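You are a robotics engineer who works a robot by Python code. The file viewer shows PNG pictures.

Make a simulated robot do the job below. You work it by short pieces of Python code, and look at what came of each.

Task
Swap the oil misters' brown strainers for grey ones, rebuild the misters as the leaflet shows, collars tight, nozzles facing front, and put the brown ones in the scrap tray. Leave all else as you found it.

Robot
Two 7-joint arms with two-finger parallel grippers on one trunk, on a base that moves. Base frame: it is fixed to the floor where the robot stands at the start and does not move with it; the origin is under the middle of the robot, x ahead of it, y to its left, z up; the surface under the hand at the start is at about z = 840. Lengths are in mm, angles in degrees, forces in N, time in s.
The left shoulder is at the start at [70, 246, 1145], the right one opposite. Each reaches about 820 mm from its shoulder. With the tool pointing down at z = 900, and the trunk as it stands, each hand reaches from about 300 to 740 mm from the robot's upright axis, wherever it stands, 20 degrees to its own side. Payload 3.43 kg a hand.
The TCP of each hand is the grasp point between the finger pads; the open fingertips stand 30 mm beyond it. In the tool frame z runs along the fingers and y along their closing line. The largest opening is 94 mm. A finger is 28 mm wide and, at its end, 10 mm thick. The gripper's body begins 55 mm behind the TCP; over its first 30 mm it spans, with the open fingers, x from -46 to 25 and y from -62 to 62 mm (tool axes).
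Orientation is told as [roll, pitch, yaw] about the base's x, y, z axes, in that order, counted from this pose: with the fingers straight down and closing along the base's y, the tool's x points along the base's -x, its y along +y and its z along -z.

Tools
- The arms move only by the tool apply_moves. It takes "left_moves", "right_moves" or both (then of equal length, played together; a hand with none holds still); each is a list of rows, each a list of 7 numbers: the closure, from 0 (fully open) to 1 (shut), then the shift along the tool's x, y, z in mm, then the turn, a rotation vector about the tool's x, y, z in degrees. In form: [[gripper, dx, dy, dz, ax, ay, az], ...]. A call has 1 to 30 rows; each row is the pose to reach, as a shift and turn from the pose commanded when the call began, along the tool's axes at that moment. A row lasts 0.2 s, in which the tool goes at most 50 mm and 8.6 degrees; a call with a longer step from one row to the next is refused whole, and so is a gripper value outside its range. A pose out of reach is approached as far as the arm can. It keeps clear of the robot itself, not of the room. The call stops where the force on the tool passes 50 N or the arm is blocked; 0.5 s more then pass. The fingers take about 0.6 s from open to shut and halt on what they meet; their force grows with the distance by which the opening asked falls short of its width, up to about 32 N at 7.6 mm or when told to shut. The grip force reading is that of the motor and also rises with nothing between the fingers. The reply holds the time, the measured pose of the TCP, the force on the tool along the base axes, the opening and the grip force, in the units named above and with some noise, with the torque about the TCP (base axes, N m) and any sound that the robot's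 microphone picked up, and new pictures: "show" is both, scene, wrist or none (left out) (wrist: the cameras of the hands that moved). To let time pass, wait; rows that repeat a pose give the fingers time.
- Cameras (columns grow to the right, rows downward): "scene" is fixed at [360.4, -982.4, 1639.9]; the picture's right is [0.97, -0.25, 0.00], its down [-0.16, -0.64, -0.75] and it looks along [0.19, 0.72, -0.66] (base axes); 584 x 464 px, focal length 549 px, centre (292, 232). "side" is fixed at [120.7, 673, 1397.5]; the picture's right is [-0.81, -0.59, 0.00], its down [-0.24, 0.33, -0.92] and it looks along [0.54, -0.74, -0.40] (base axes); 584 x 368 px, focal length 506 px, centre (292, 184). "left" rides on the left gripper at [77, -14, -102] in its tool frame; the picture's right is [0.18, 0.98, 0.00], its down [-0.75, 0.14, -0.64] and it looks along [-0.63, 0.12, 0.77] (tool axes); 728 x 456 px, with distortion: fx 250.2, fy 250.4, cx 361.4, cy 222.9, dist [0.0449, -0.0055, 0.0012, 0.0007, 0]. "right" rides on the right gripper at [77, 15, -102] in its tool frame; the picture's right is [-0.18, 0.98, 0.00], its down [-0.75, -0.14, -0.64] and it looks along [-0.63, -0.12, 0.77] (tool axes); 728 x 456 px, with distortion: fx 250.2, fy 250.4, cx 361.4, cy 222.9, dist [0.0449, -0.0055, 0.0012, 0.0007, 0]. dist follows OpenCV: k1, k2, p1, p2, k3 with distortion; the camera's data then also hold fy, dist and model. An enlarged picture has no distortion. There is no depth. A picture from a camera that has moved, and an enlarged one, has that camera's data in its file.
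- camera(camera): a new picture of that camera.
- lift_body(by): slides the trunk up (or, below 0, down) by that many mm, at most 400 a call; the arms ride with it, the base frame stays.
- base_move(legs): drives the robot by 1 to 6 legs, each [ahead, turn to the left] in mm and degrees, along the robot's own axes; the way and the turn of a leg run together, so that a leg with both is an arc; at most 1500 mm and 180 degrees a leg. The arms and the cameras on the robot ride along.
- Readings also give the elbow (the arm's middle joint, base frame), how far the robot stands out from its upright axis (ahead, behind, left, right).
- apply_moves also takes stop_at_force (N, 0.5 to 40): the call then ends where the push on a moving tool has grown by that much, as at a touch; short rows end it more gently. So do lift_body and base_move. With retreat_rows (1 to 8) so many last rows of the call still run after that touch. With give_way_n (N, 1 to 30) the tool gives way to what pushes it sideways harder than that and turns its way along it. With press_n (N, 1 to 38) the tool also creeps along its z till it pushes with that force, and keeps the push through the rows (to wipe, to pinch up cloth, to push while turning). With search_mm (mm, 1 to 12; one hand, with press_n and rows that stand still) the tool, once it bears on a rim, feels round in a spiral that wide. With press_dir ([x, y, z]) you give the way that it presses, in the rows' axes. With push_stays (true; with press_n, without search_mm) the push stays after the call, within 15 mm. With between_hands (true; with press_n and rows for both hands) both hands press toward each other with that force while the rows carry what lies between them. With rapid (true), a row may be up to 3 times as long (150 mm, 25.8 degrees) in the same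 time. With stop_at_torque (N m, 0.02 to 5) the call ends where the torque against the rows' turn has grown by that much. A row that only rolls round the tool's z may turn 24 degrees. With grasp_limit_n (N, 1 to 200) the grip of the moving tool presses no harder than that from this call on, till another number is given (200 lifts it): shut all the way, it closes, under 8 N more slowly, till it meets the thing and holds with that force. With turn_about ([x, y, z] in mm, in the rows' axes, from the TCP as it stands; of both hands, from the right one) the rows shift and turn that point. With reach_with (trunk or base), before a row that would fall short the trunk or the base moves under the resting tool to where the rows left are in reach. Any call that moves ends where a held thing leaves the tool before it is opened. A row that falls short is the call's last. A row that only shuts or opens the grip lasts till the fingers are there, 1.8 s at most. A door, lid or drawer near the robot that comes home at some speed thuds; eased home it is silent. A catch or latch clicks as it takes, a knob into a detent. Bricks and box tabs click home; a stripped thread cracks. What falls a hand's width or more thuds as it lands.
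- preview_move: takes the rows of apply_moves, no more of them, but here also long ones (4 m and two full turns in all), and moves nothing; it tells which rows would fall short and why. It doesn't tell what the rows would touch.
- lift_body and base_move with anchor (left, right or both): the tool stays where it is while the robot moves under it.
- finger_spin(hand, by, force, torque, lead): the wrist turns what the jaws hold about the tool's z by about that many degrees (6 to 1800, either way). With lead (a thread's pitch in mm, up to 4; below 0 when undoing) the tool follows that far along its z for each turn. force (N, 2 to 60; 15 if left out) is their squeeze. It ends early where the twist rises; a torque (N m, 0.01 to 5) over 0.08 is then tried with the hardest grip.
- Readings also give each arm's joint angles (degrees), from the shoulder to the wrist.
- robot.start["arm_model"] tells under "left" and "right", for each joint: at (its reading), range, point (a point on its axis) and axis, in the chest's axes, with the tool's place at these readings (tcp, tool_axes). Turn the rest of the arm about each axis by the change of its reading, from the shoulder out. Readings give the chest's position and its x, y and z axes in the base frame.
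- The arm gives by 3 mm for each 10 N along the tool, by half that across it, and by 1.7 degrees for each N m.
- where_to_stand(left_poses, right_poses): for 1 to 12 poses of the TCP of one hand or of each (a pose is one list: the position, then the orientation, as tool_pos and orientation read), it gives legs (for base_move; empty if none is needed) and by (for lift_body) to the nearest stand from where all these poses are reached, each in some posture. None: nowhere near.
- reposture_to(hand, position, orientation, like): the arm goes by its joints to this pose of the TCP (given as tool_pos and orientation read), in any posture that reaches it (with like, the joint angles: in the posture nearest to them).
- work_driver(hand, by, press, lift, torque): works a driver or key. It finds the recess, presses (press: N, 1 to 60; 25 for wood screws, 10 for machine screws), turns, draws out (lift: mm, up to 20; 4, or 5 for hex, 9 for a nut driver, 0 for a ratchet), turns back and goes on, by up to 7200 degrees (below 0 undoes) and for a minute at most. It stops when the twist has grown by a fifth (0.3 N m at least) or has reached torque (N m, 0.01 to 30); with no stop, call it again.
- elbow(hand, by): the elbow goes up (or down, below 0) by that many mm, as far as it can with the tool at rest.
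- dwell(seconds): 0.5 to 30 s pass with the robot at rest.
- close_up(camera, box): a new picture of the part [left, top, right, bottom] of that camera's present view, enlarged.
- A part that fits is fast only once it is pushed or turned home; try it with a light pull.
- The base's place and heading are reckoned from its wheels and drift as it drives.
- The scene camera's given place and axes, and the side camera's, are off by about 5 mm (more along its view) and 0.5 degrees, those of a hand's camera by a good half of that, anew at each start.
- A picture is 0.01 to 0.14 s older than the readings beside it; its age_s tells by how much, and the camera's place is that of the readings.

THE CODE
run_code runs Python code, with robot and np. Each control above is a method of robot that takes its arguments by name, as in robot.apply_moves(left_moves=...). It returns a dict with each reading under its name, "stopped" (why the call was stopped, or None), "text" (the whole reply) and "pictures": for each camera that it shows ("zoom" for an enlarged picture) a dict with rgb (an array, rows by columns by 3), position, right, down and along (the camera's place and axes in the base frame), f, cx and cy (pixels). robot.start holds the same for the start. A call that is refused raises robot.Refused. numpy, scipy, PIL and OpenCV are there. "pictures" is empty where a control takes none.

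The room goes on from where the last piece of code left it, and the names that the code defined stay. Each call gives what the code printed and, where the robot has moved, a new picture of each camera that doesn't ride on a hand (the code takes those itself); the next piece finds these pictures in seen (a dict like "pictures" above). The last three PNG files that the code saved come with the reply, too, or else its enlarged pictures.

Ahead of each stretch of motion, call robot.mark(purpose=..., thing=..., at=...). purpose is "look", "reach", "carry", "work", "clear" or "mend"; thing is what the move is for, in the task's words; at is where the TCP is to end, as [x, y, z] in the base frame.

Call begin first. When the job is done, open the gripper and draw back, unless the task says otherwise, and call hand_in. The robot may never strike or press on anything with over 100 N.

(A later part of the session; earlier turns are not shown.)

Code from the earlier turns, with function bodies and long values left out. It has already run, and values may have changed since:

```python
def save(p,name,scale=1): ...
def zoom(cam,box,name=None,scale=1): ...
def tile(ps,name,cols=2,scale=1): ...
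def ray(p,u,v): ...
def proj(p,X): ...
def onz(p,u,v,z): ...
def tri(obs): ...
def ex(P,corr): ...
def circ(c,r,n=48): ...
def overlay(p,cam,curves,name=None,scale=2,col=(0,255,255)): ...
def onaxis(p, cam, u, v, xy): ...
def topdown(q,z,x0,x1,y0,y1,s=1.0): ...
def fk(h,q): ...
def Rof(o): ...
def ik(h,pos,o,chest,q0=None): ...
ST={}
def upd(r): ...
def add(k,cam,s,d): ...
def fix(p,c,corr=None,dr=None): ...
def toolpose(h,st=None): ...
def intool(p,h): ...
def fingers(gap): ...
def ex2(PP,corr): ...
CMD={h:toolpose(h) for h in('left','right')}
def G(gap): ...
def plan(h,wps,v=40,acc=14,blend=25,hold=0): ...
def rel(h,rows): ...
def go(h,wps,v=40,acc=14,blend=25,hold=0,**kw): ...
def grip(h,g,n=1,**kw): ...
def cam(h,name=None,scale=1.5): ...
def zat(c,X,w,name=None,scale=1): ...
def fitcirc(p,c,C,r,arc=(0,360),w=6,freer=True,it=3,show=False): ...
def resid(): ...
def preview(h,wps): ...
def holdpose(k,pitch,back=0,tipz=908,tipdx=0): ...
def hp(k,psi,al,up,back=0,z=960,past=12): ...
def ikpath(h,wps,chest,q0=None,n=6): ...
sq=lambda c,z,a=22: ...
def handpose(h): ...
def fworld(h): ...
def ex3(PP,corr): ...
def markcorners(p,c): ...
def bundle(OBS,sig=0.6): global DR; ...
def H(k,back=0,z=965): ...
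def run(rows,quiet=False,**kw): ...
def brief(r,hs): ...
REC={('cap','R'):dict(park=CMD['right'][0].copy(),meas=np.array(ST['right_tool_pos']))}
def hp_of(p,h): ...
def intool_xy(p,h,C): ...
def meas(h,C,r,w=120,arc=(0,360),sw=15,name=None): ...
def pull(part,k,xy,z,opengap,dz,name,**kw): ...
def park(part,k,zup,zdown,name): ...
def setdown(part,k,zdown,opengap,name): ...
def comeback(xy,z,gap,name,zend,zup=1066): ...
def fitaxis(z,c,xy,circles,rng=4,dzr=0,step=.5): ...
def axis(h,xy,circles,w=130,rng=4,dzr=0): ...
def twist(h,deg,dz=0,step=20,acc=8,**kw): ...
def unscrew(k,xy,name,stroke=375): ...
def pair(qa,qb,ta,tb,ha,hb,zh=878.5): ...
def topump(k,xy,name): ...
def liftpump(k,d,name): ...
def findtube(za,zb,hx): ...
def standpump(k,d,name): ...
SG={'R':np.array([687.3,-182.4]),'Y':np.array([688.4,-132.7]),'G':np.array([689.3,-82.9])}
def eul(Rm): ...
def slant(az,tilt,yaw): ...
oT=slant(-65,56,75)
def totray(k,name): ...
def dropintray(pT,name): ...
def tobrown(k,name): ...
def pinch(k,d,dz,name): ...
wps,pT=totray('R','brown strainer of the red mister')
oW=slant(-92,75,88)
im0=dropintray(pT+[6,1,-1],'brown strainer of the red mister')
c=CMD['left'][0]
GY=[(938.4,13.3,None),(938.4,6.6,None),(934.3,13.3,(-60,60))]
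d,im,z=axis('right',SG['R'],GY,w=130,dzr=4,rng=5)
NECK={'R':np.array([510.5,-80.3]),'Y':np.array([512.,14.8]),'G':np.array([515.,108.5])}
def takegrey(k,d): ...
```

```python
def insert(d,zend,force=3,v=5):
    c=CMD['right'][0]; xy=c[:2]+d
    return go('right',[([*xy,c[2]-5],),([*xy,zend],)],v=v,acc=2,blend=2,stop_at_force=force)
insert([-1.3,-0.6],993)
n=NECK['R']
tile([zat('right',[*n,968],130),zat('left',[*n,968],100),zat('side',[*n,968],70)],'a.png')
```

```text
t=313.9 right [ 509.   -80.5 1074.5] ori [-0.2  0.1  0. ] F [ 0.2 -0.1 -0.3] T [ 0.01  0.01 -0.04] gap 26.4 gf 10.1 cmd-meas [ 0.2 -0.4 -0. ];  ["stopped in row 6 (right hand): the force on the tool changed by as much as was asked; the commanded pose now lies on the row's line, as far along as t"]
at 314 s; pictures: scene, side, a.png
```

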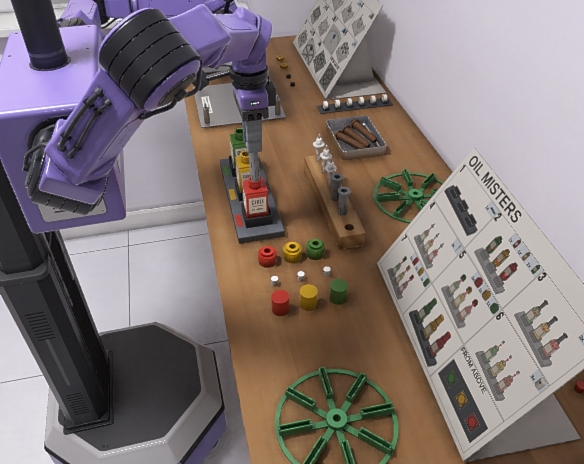

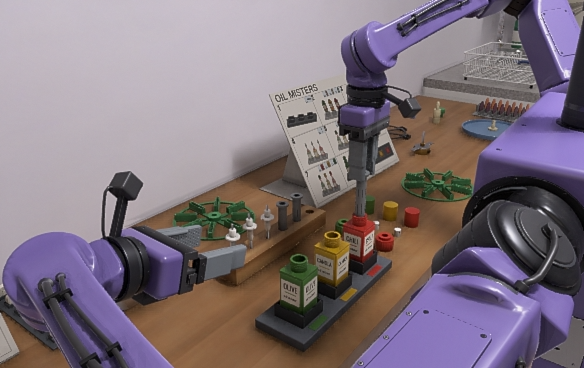

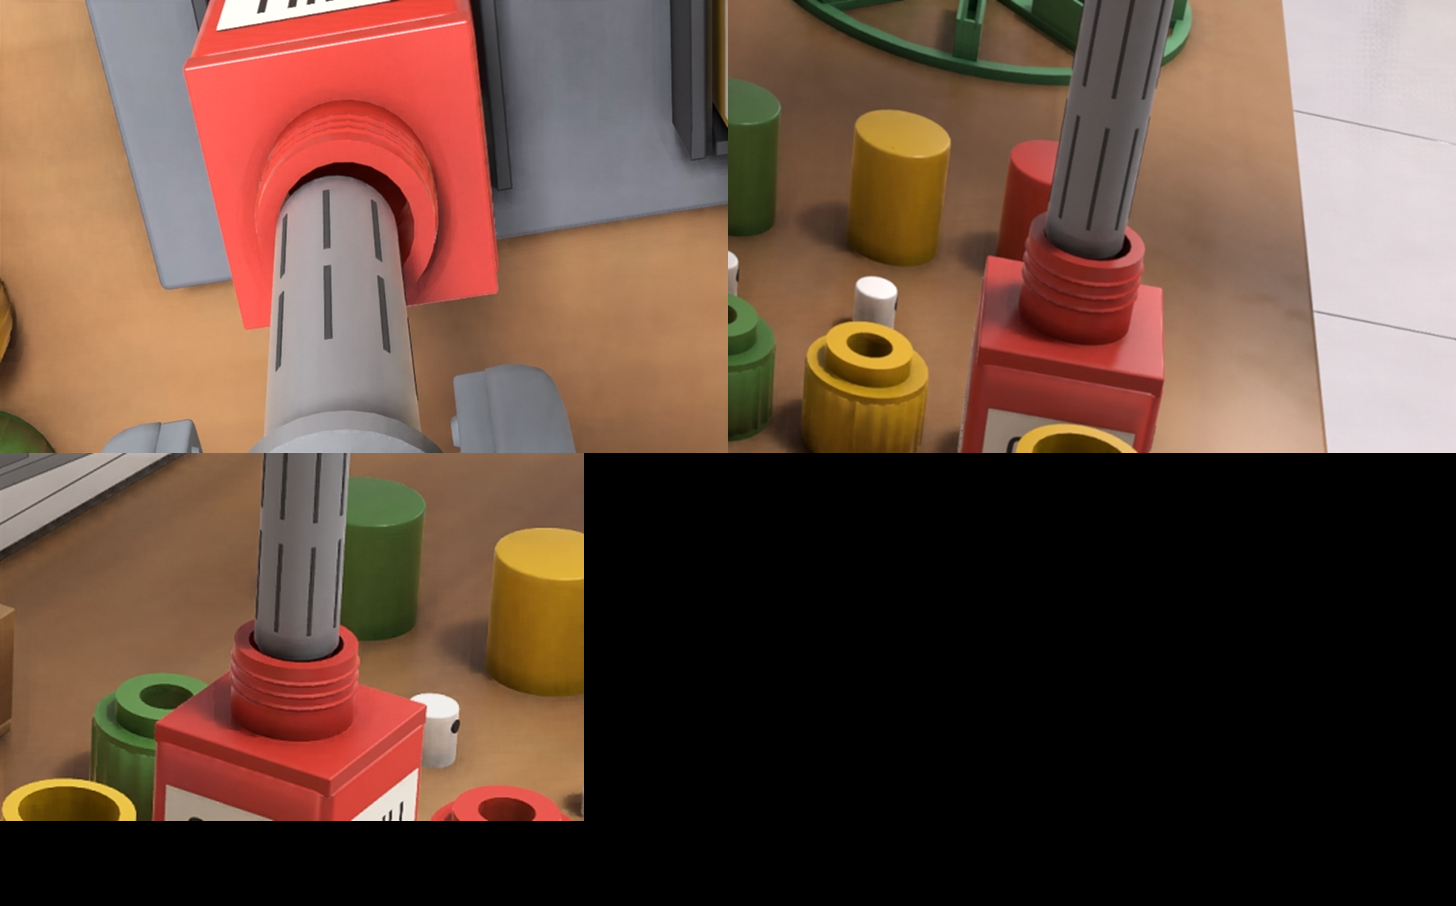

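```python
c=CMD['right'][0]
go('right',[(c+[-0.4,1.5,0.3],)],v=.7,acc=.5)
ims=[zat('right',[*n,968],130),zat('left',[*n,968],100)]
insert([0,0],993,force=4)
tile(ims+[zat('right',[*n,968],130),zat('left',[*n,968],100)],'a.png')
```

```text
t=315.2 right [ 509.8  -78.9 1074.8] ori [-0.2  0.1  0. ] F [-1.2  0.1  0.1] T [-0.03  0.01  0.02] gap 26.4 gf 9.6 cmd-meas [-1.  -0.5 -0. ];  []
t=316.3 right [ 508.3  -79.9 1074.6] ori [-0.2  0.1  0. ] F [ 0.4  0.5 -0.8] T [0.01 0.01 0.02] gap 26.4 gf 9.5 cmd-meas [ 0.5  0.5 -0. ];  ["stopped in row 3 (right hand): the force on the tool changed by as much as was asked; the commanded pose now lies on the row's line, as far along as t"]
at 316 s; pictures: scene, side, a.png
```

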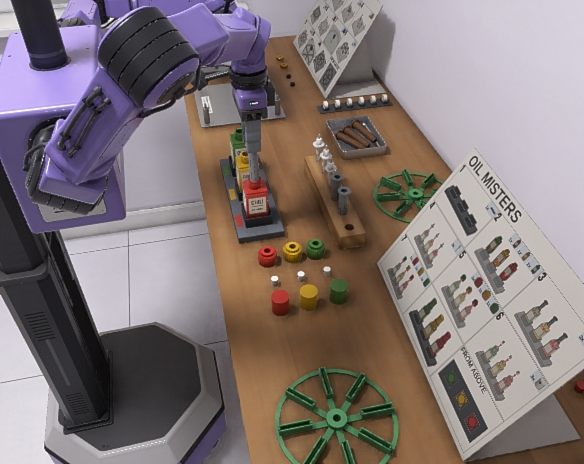

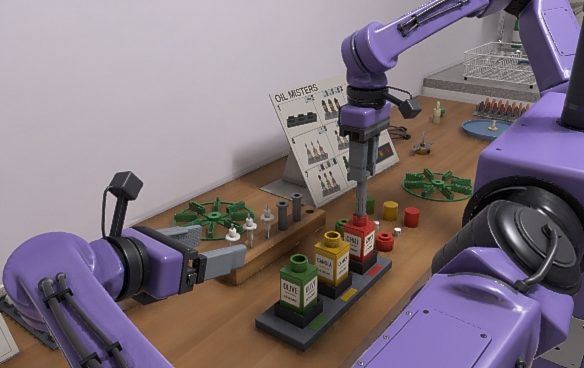

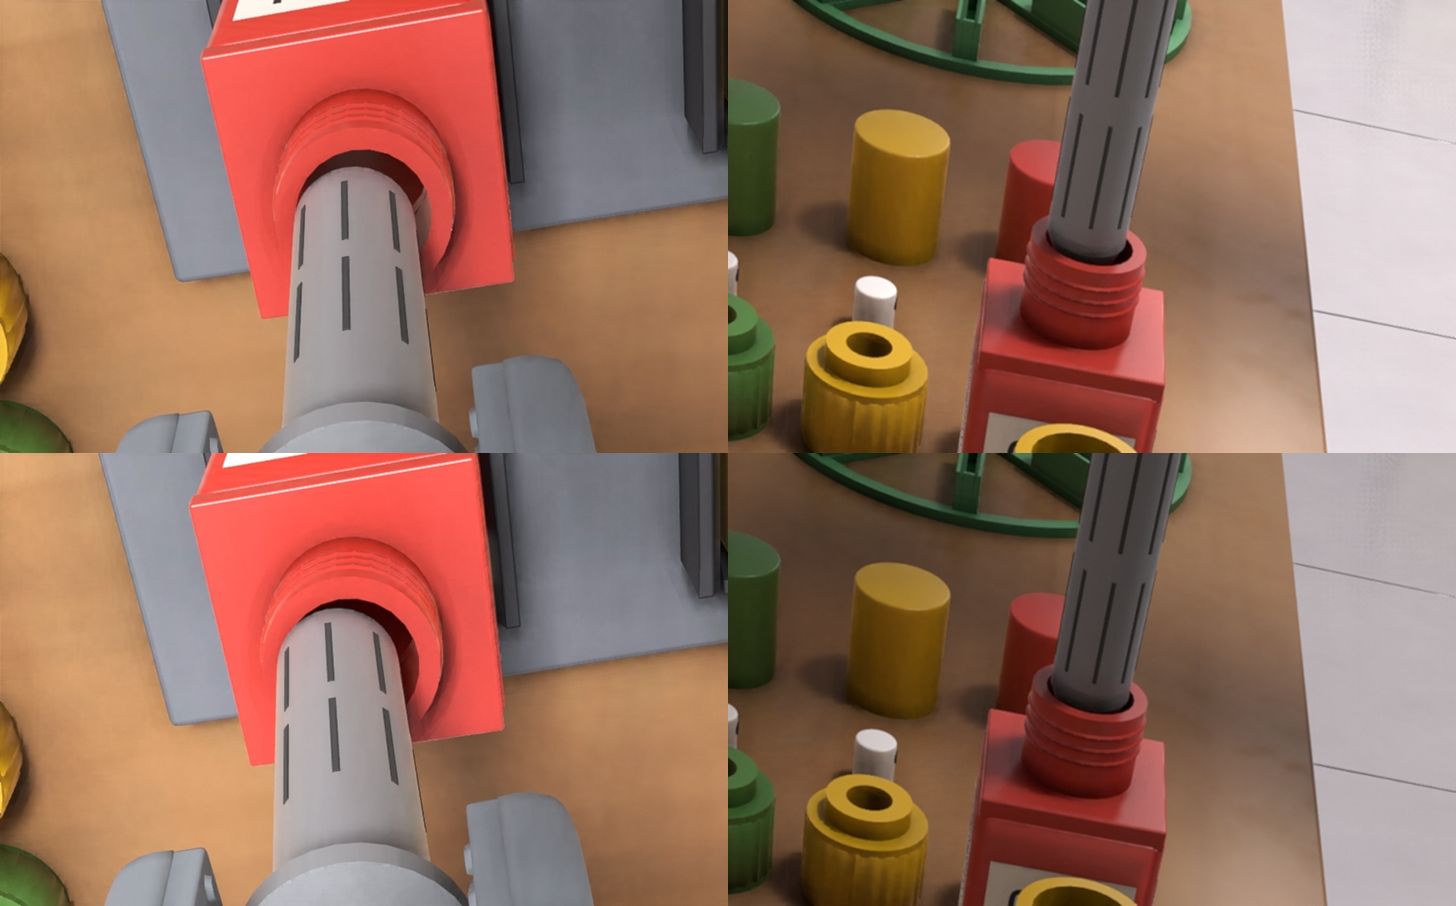

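```python
c=CMD['right'][0]
robot.mark(purpose='mend',thing='grey strainer',at=[*c[:2],997])
go('right',[(c+[0,0,2.5],)],v=1.5,acc=1)
za=zat('right',[*n,968],90); zb=zat('left',[*n,968],60); zc=zat('scene',[*n,970],50); zd=zat('side',[*n,970],50)
tile([za,zb,zc,zd],'a.png')
```

```text
t=317.7 right [ 508.1  -78.7 1079.2] ori [-0.2  0.1  0. ] F [-0.7  0.5 -0.1] T [-0.03  0.   -0.02] gap 26.4 gf 9.8 cmd-meas [ 0.7 -0.7 -2.1];  []
at 318 s; pictures: scene, side, a.png
```

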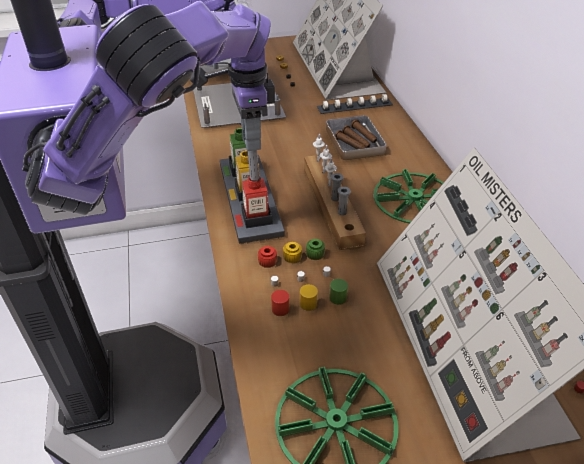

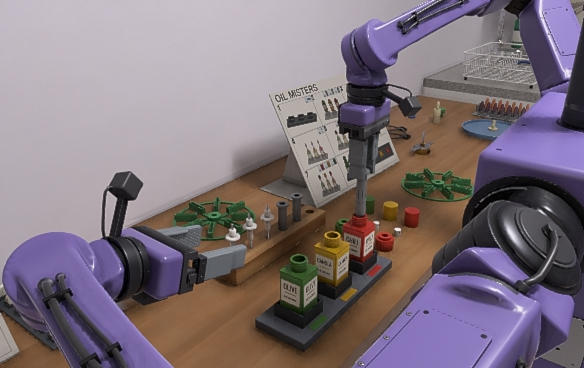

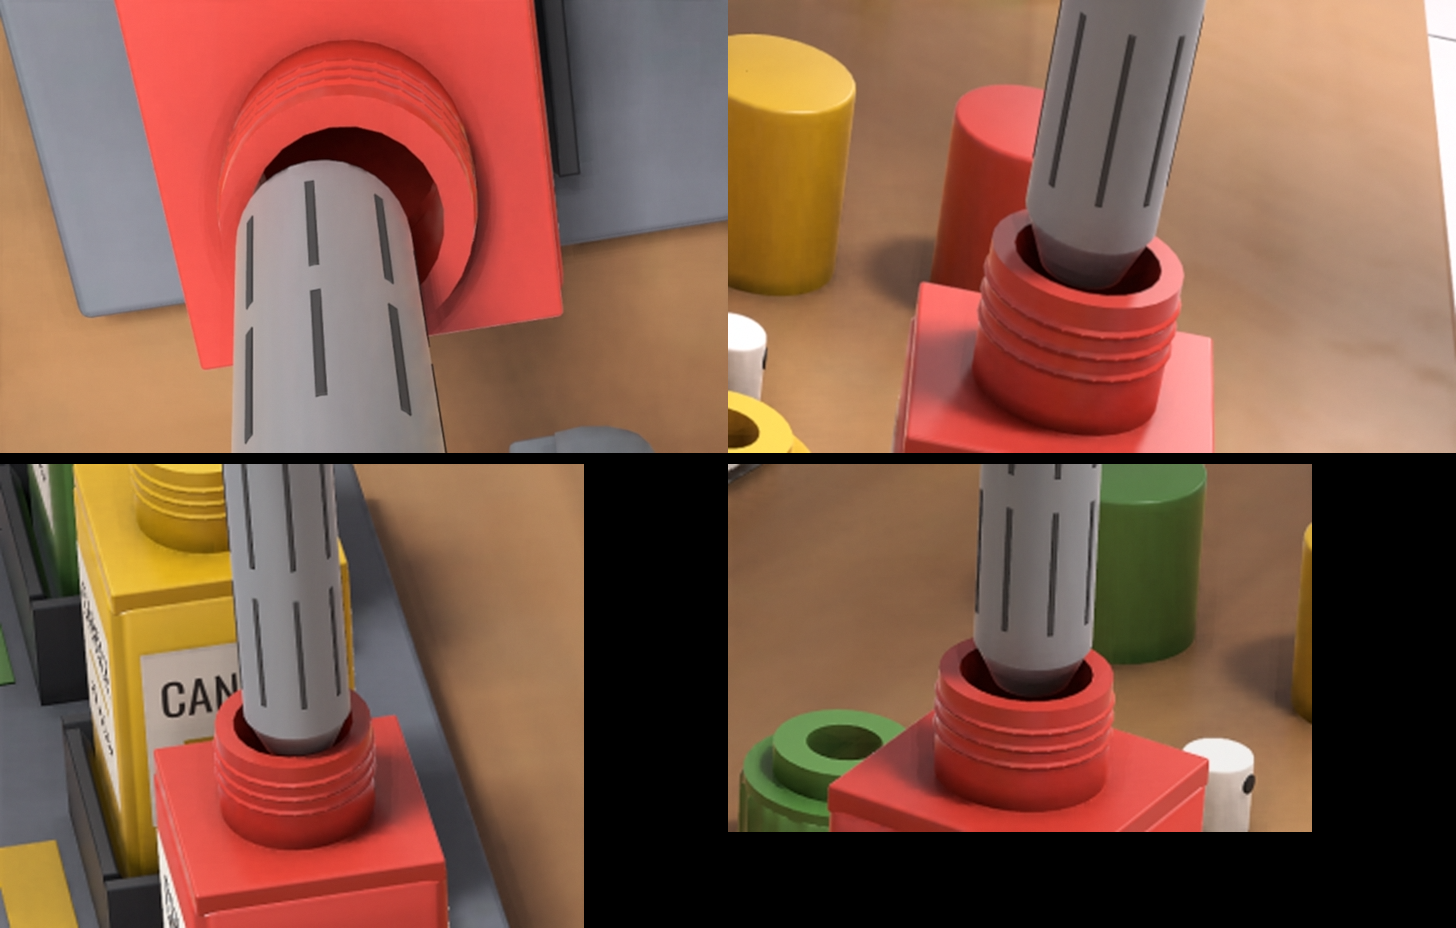

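```python
c=CMD['right'][0]
go('right',[(c+[0.1,2.2,0],)],v=.8,acc=.6)
za=zat('right',[*n,968],90); zb=zat('left',[*n,968],60); tile([za,zb],'a.png')
```

```text
t=319.3 right [ 507.4  -75.6 1077.2] ori [-0.3  0.1  0. ] F [0.2 0.4 0.2] T [ 0.02  0.   -0.01] gap 26.4 gf 9.6 cmd-meas [ 1.5 -1.6 -0.1];  []
at 319 s; pictures: scene, side, a.png
```

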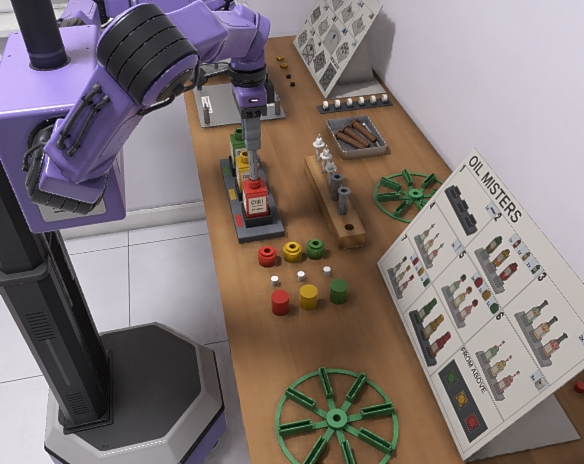

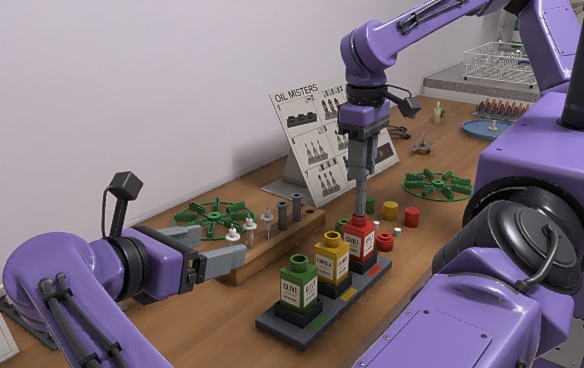

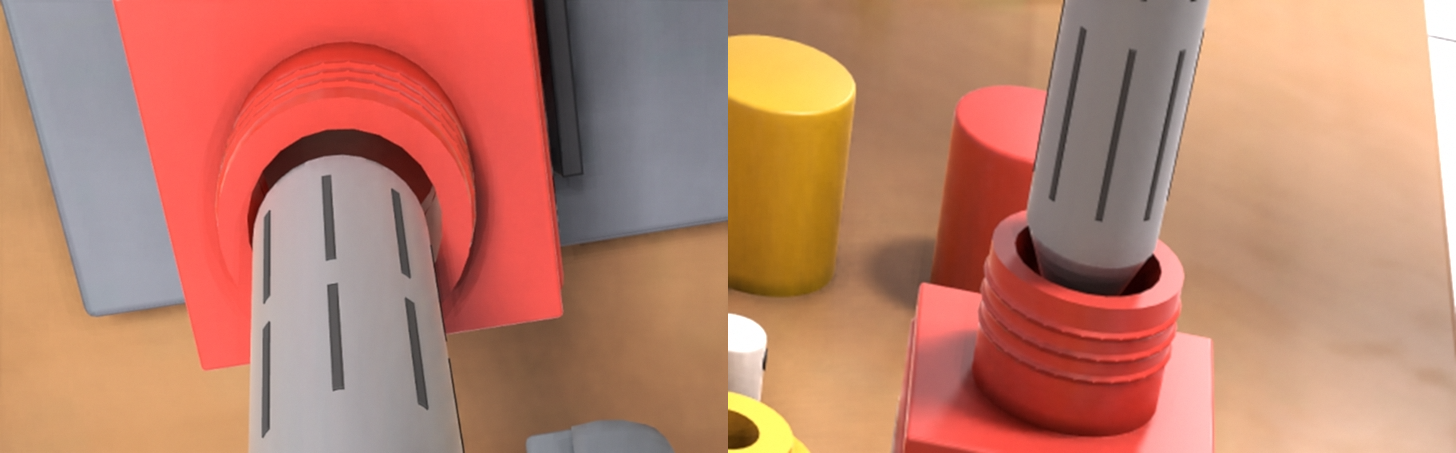

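```python
c=CMD['right'][0]
robot.mark(purpose='carry',thing='grey strainer',at=[509.3,-79.5,997])
go('right',[(c+[0.2,0.3,-8],),([509.3,-79.3,993],)],v=5,acc=1.2,blend=2,stop_at_force=4)
tile([zat('right',[*n,968],130),zat('left',[*n,968],100),zat('side',[*n,968],70)],'a.png')
```

```text
t=320.7 right [ 510.3  -77.6 1072. ] ori [-0.3  0.1  0.1] F [ 0.5 -0.4 -0.7] T [-0.01  0.03 -0.01] gap 26.4 gf 9.2 cmd-meas [-1.3  0.6 -0. ];  ["stopped in row 5 (right hand): the force on the tool changed by as much as was asked; the commanded pose now lies on the row's line, as far along as t"]
at 321 s; pictures: scene, side, a.png
```

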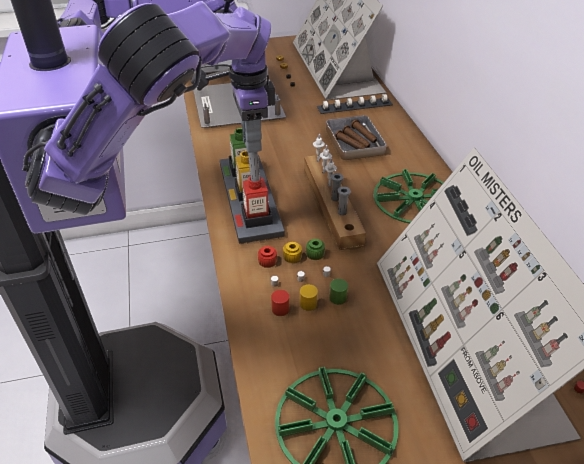

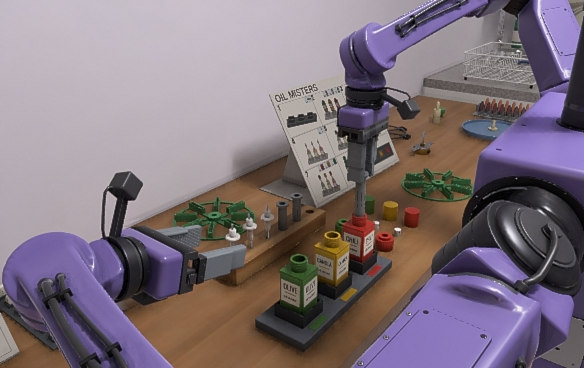

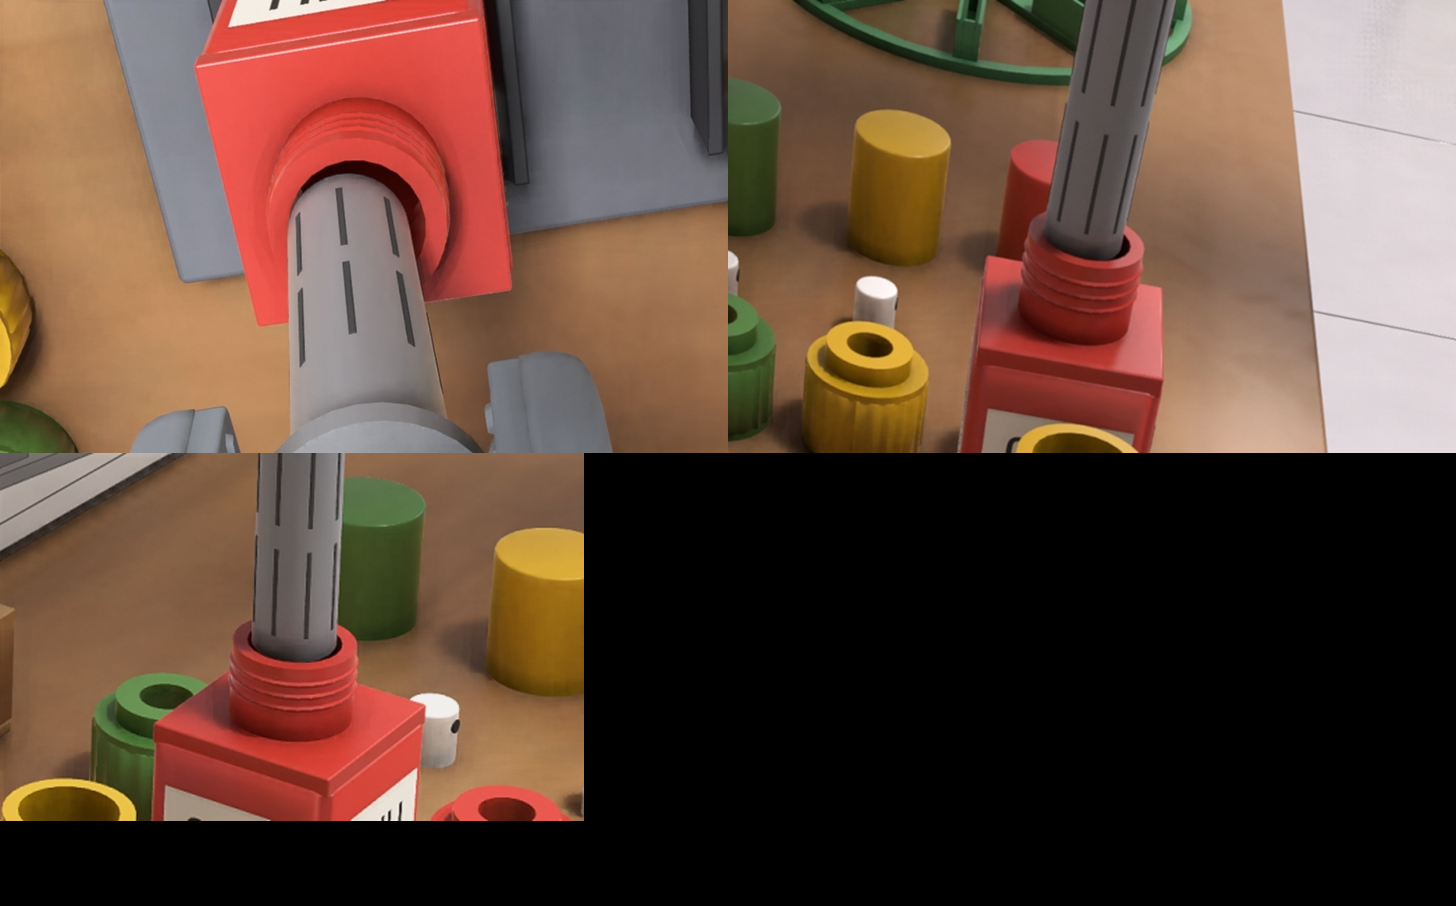

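```python
za=zat('right',[*n,975],170); zb=zat('left',[*n,968],50); zc=zat('scene',[*n,970],40); zd=zat('side',[*n,970],40)
tile([za,zb,zc,zd],'a.png')
ze=zat('side',[*n,1010],130); zf=zat('left',[*n,1010],170)
t=np.array(ST['right_tool_pos'])
tile([overlay(ze,'side',[np.array([[*t[:2],960],[*t[:2],1050]])],scale=1),overlay(zf,'left',[np.array([[*t[:2],960],[*t[:2],1050]])],scale=1)],'b.png')
```

```text
at 321 s; pictures: a.png, b.png
```

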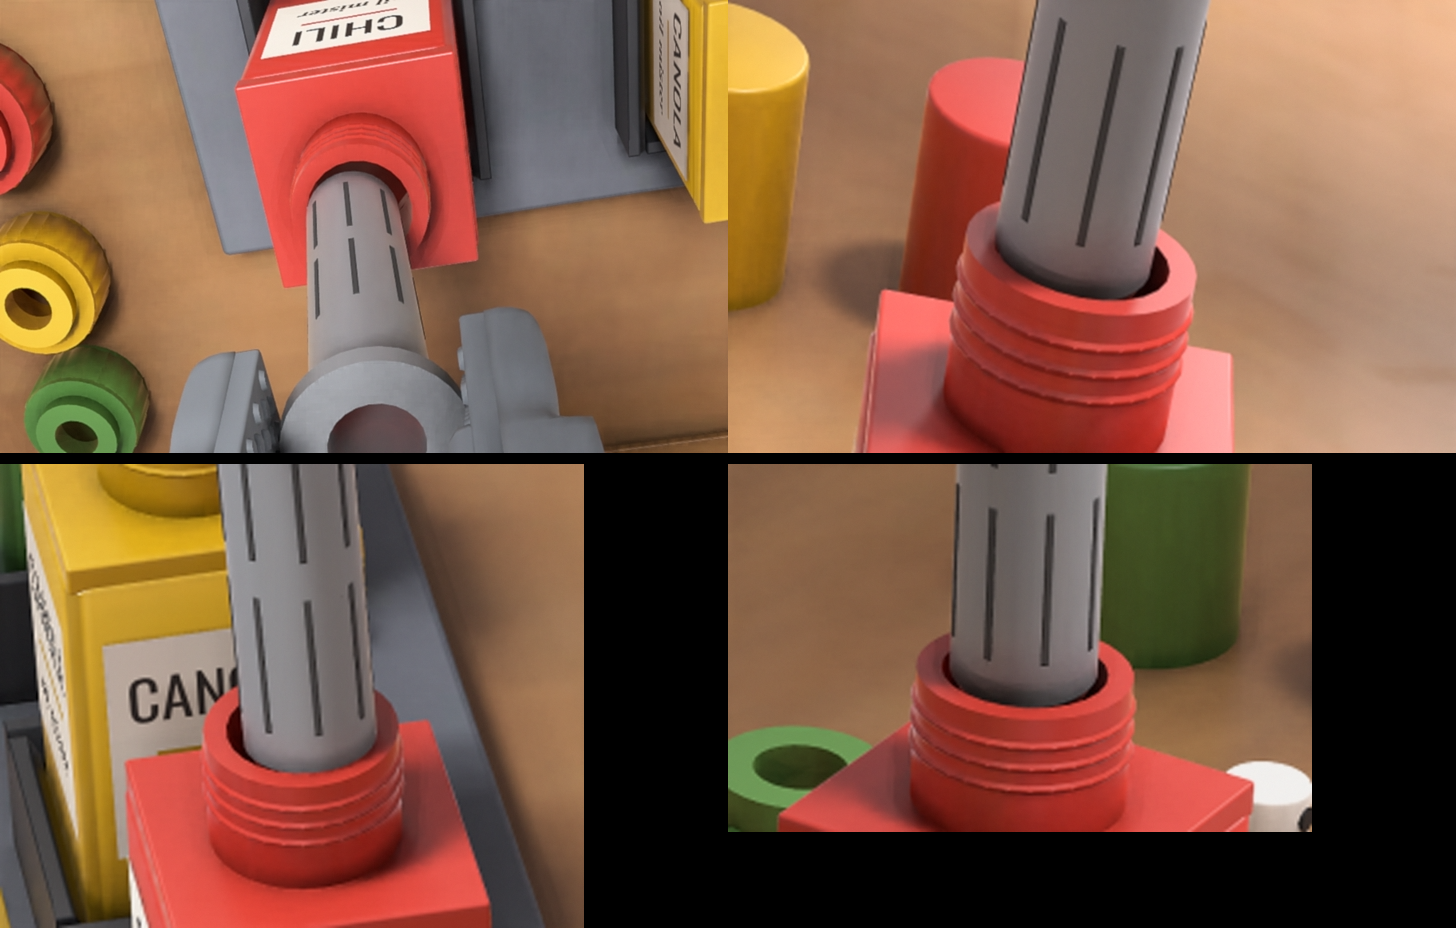

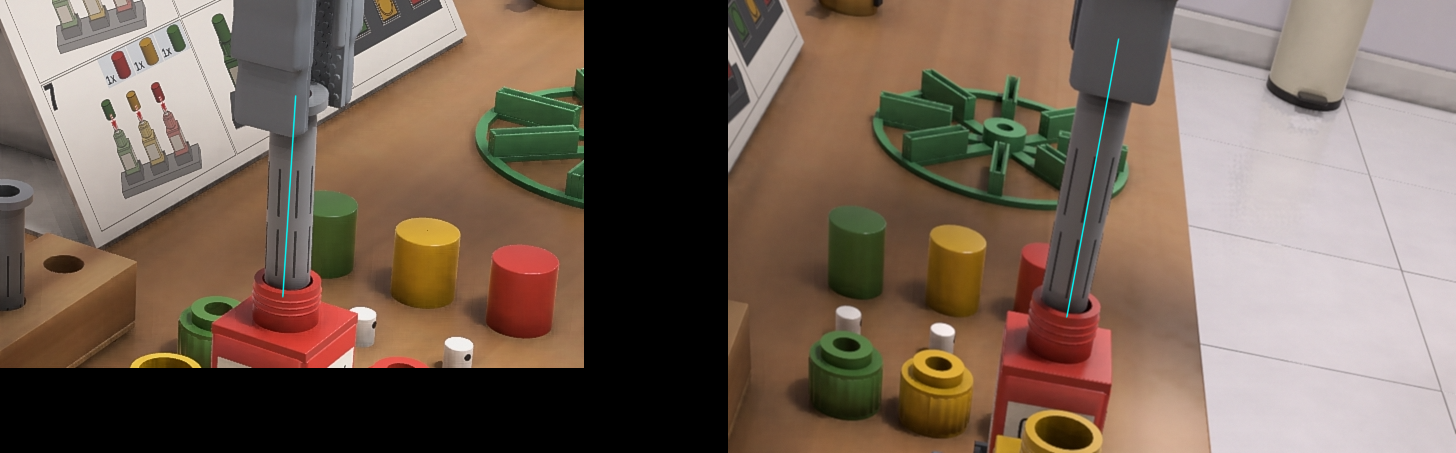

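```python
c=CMD['right'][0]
robot.mark(purpose='mend',thing='grey strainer',at=[*c[:2],997])
go('right',[(c+[-0.4,1.0,4.5],),(c+[-1.0,2.2,2.0],)],v=1.2,acc=1,blend=.5)
def look4(n,z=968,w=(90,50,40,40)):
    ims=[zat(c_,[*n,z],w_) for c_,w_ in zip(('right','left','scene','side'),w)]; tile(ims,'a.png'); return ims
ZZ=look4(n)
```

```text
t=322.6 right [ 510.5  -74.4 1074.4] ori [0.1 0.  0.1] F [-1.1 -0.2 -0.2] T [-0.04 -0.01  0.04] gap 26.4 gf 9.8 cmd-meas [-2.5 -0.4 -0.4];  []
at 323 s; pictures: scene, side, a.png
```

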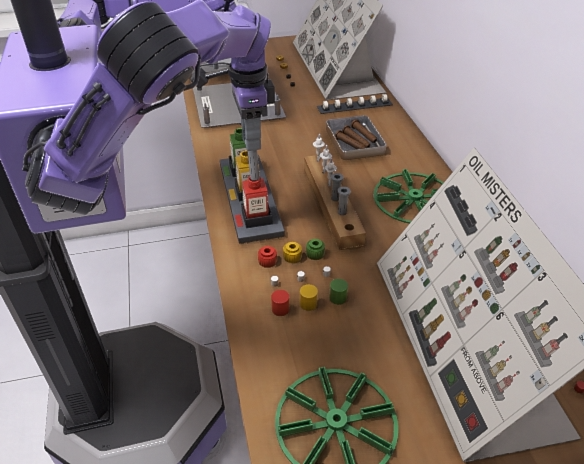

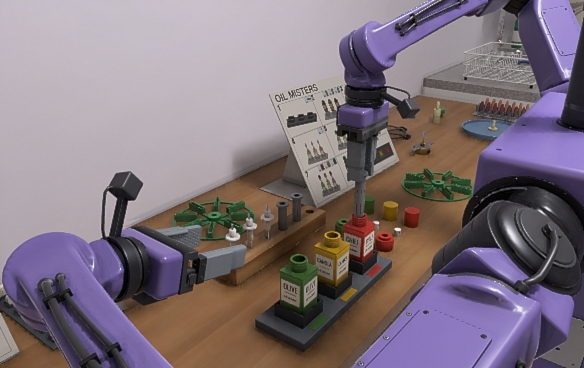

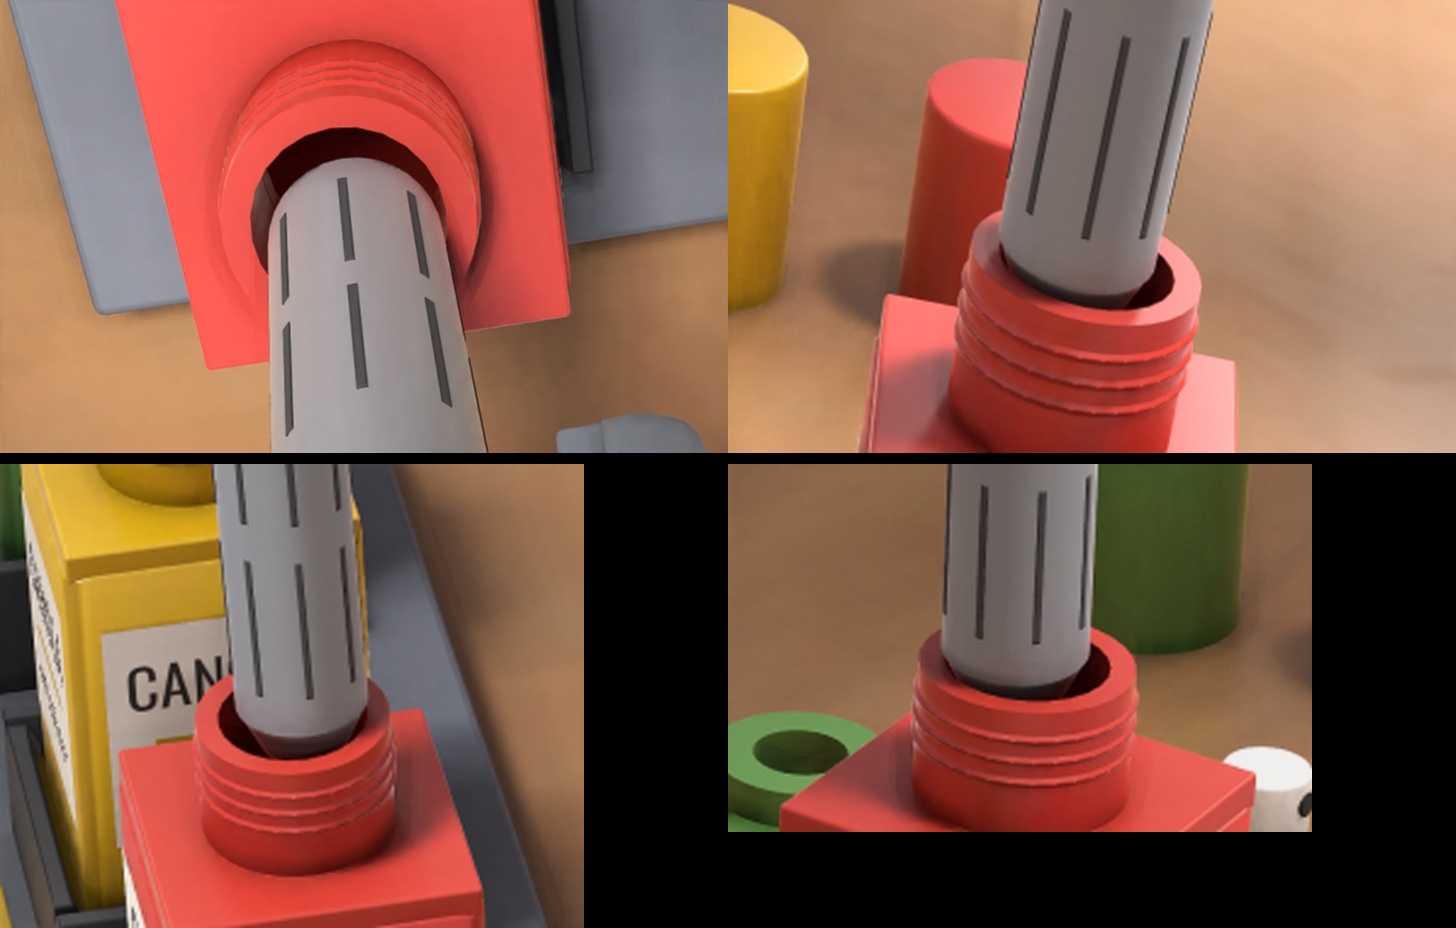

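```python
c=CMD['right'][0]
robot.mark(purpose='carry',thing='grey strainer',at=[508.5,-79.5,997])
go('right',[(c+[-1.3,0,-0.3],),(c+[-1.3,0,-9],)],v=1.0,acc=.6,blend=.3,stop_at_force=3)
ZZ=look4(n)
```

```text
t=325.4 right [ 506.3  -73.9 1066. ] ori [0. 0. 0.] F [0.2 1.1 1. ] T [0.03 0.   0.03] gap 26.4 gf 10.3 cmd-meas [ 0.4 -0.9 -1. ];  []
at 325 s; pictures: scene, side, a.png
```

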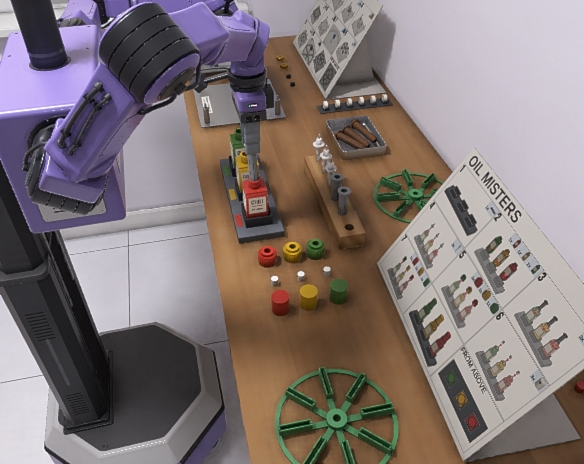

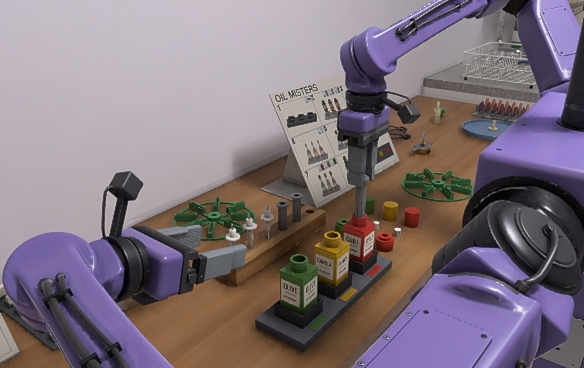

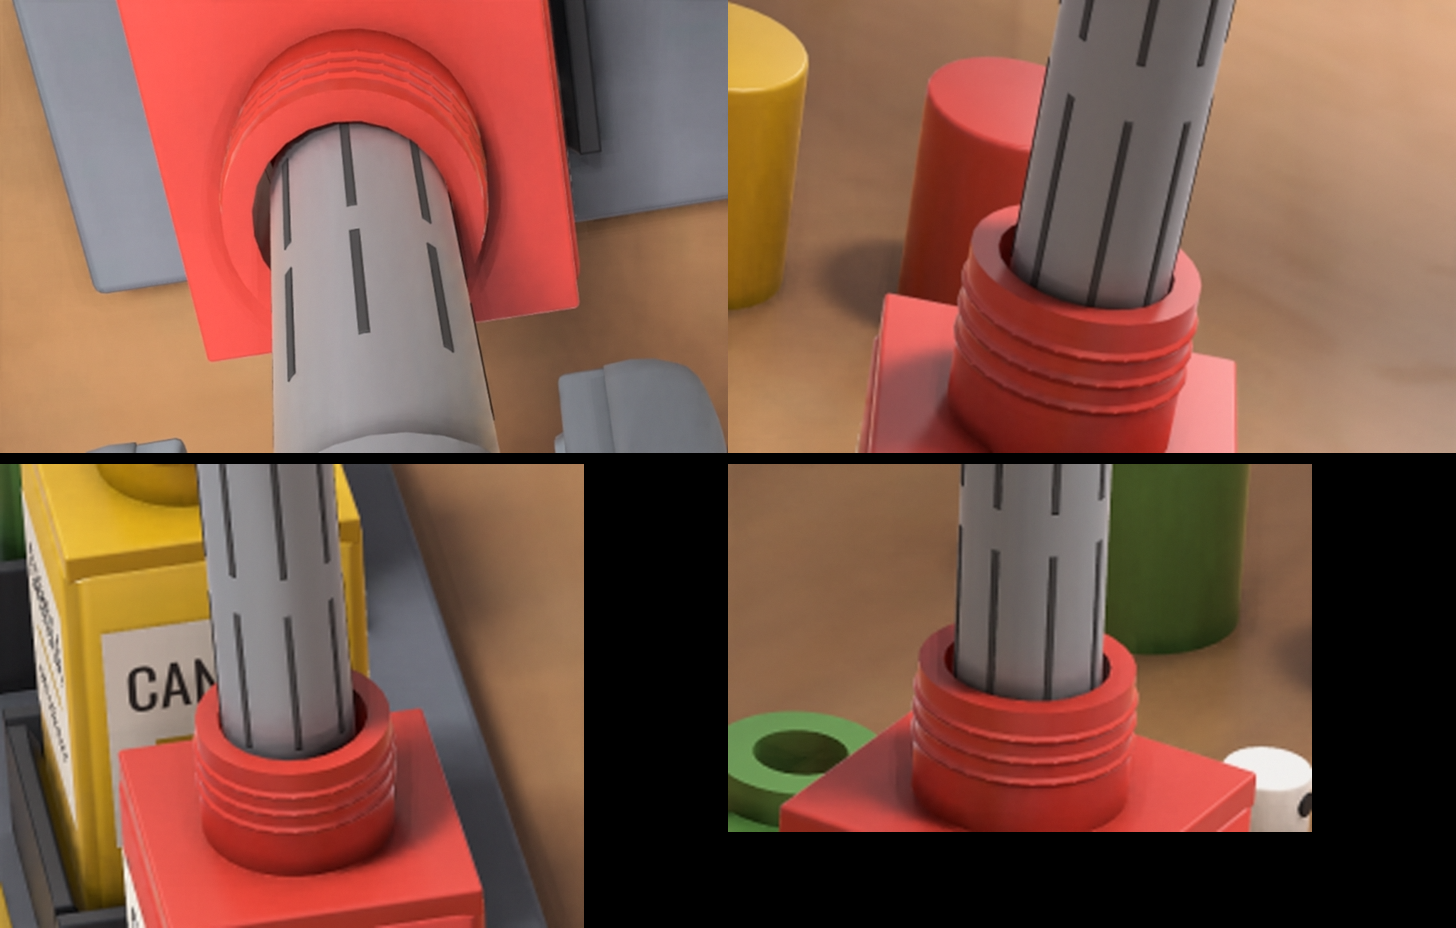

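```python
go('right',[([508.8,-79.0,995.5],)],v=5,acc=2,stop_at_force=4)
im0=zat('side',[*n,968],60)
if ST['right_tool_pos'][2]<1001:
    robot.mark(purpose='clear',thing='grey strainer',at=[*n,1020])
    grip('right',G(38))
tile([im0,zat('side',[*n,968],60),zat('right',[*n,968],130),zat('scene',[*n,968],50)],'a.png')
```

```text
t=330.0 right [508.8 -77.8 997.7] ori [-0.2  0.3  0. ] F [ 0.8 -0.5 -0.7] T [-0.01  0.03  0.01] gap 26.4 gf 9.4 cmd-meas [ 0.  -1.2 -2.2];  []
t=330.6 right [509.4 -76.8 998.8] ori [-0.2  0.3  0. ] F [-0.1 -0.2  0. ] T [0.01 0.01 0.02] gap 38.3 gf 0.0 cmd-meas [-0.6 -2.2 -3.3];  ['left_mean force: [-0.12, -0.06, -0.11]', 'right_mean force: [0.01, 0.03, -0.37]']
at 331 s; pictures: scene, side, a.png
```

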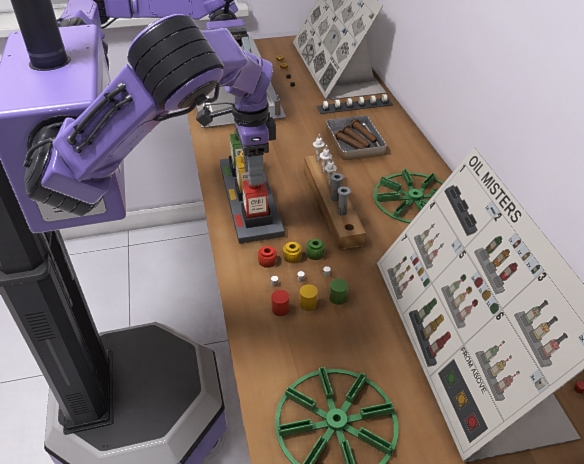

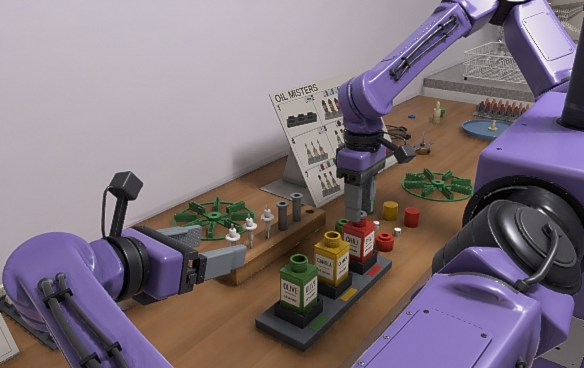

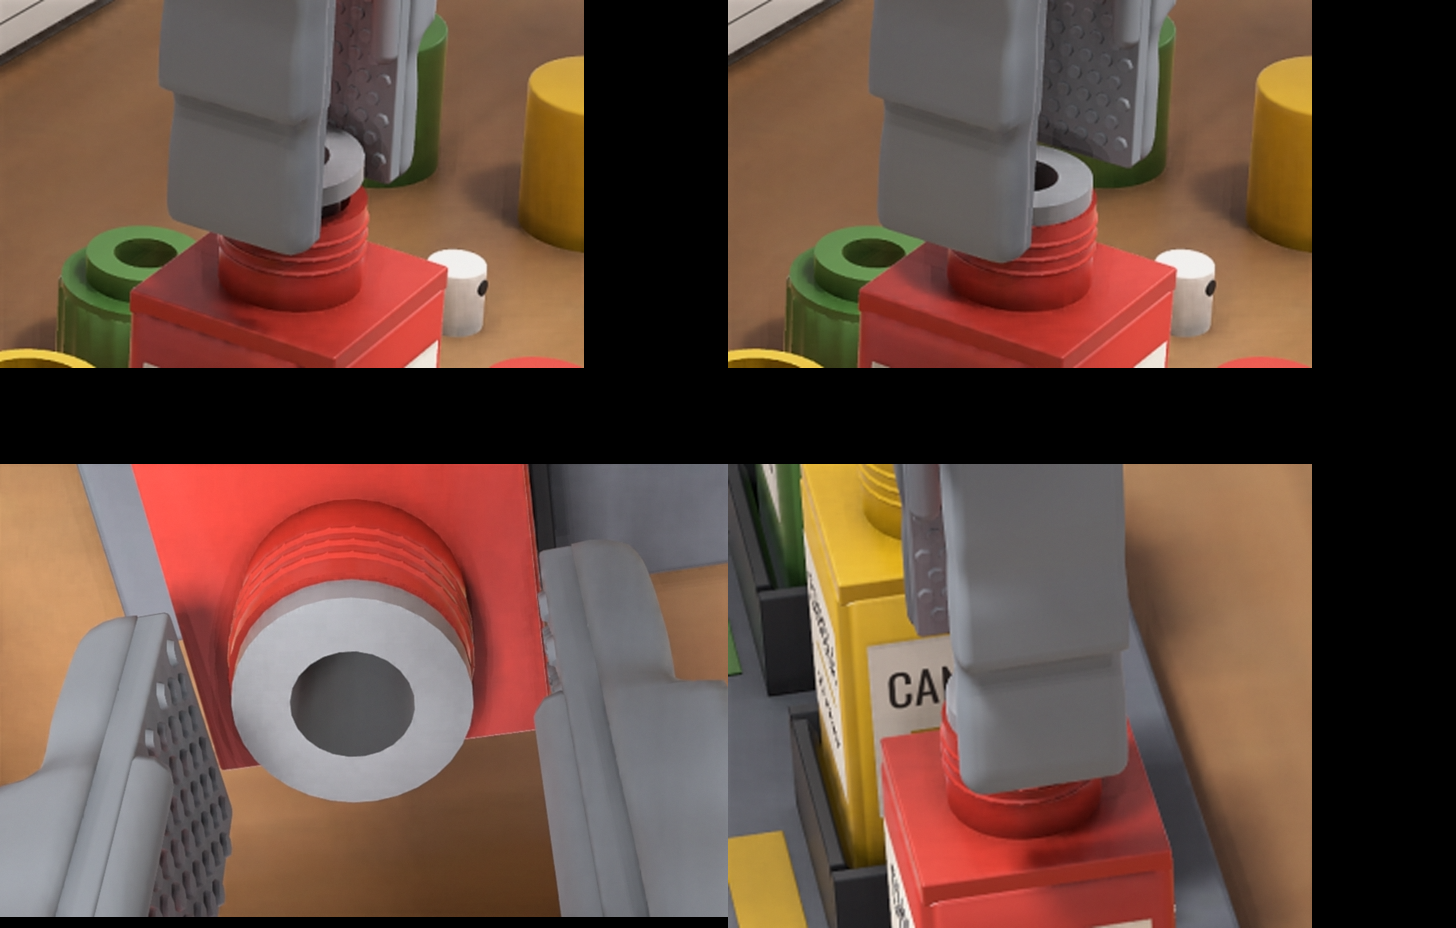

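```python
def togrey(k):
    c=CMD['right'][0]; s=SG[k]
    robot.mark(purpose='reach',thing='grey strainer',at=[*s,962])
    go('right',[([c[0],c[1],1030],),([*s,1030],None,G(40)),([*s,988],)],blend=[18,28])
    return axis('right',s,GY,w=130,dzr=0,rng=5)
def takegrey(k,d,off=(0,0)):
    name='grey strainer'
    xy=CMD['right'][0][:2]+d
    go('right',[([*xy,962],None,G(35))],v=16,acc=8)
    grip('right',1.0,grasp_limit_n=16)
    c=CMD['right'][0].copy(); n=NECK[k]+off
    robot.mark(purpose='carry',thing=name,at=[*n,997])
    rows=plan('right',[(c+[0,0,55],),([(2*c[0]+n[0])/3,(2*c[1]+n[1])/3,1112],),([*n,1112],),([*n,1091],)],blend=[12,35,12],v=34,acc=9)
    rows+=[(np.array([*n,z]),rows[-1][1],1.0) for z in(1088,1086,1084.5,1083.5)]
    run({'right':rows})
    return look4(NECK[k],970)
d,im,z=togrey('Y')
assert np.abs(d).max()<4
ZZ=takegrey('Y',np.array([d[0]*.5-0.5,d[1]*.7]),off=(-1.2,0))
```

```text
t=333.0 right [ 688.8 -132.9  991.1] ori [-0.1 -0.1  0.1] F [0.5 0.7 0.2] T [0.03 0.02 0.03] gap 39.5 gf 0.1 cmd-meas [-0.4  0.2 -3.1];  []
axis [ 690.9 -132.9    0. ] score 0.76 rel hand [1.25 0.67] hand [ 689.65 -133.57  992.32]
t=334.7 right [ 689.6 -130.6  963.9] ori [-0.2  0.   0.1] F [-0.8  0.4  0.5] T [ 0.03  0.   -0.03] gap 36.8 gf 0.1 cmd-meas [-1.1 -1.6 -1.9];  []
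t=335.4 right [ 688.9 -132.   964.5] ori [-0.2  0.   0.1] F [ 0.1 -0.2  0.5] T [ 0.06 -0.03  0.04] gap 26.4 gf 13.9 cmd-meas [-0.4 -0.2 -2.5];  ['left_mean force: [-0.17, -0.08, 0.2]', 'right_mean force: [-0.08, 0.25, 0.38]']
t=339.5 right [ 511.3   17.3 1086.1] ori [-0.2  0.   0.1] F [-0.3 -1.  -0.1] T [-0.01 -0.01 -0.01] gap 26.3 gf 13.7 cmd-meas [-0.5 -2.5 -2.6];  []
at 339 s; pictures: scene, side, a.png
```

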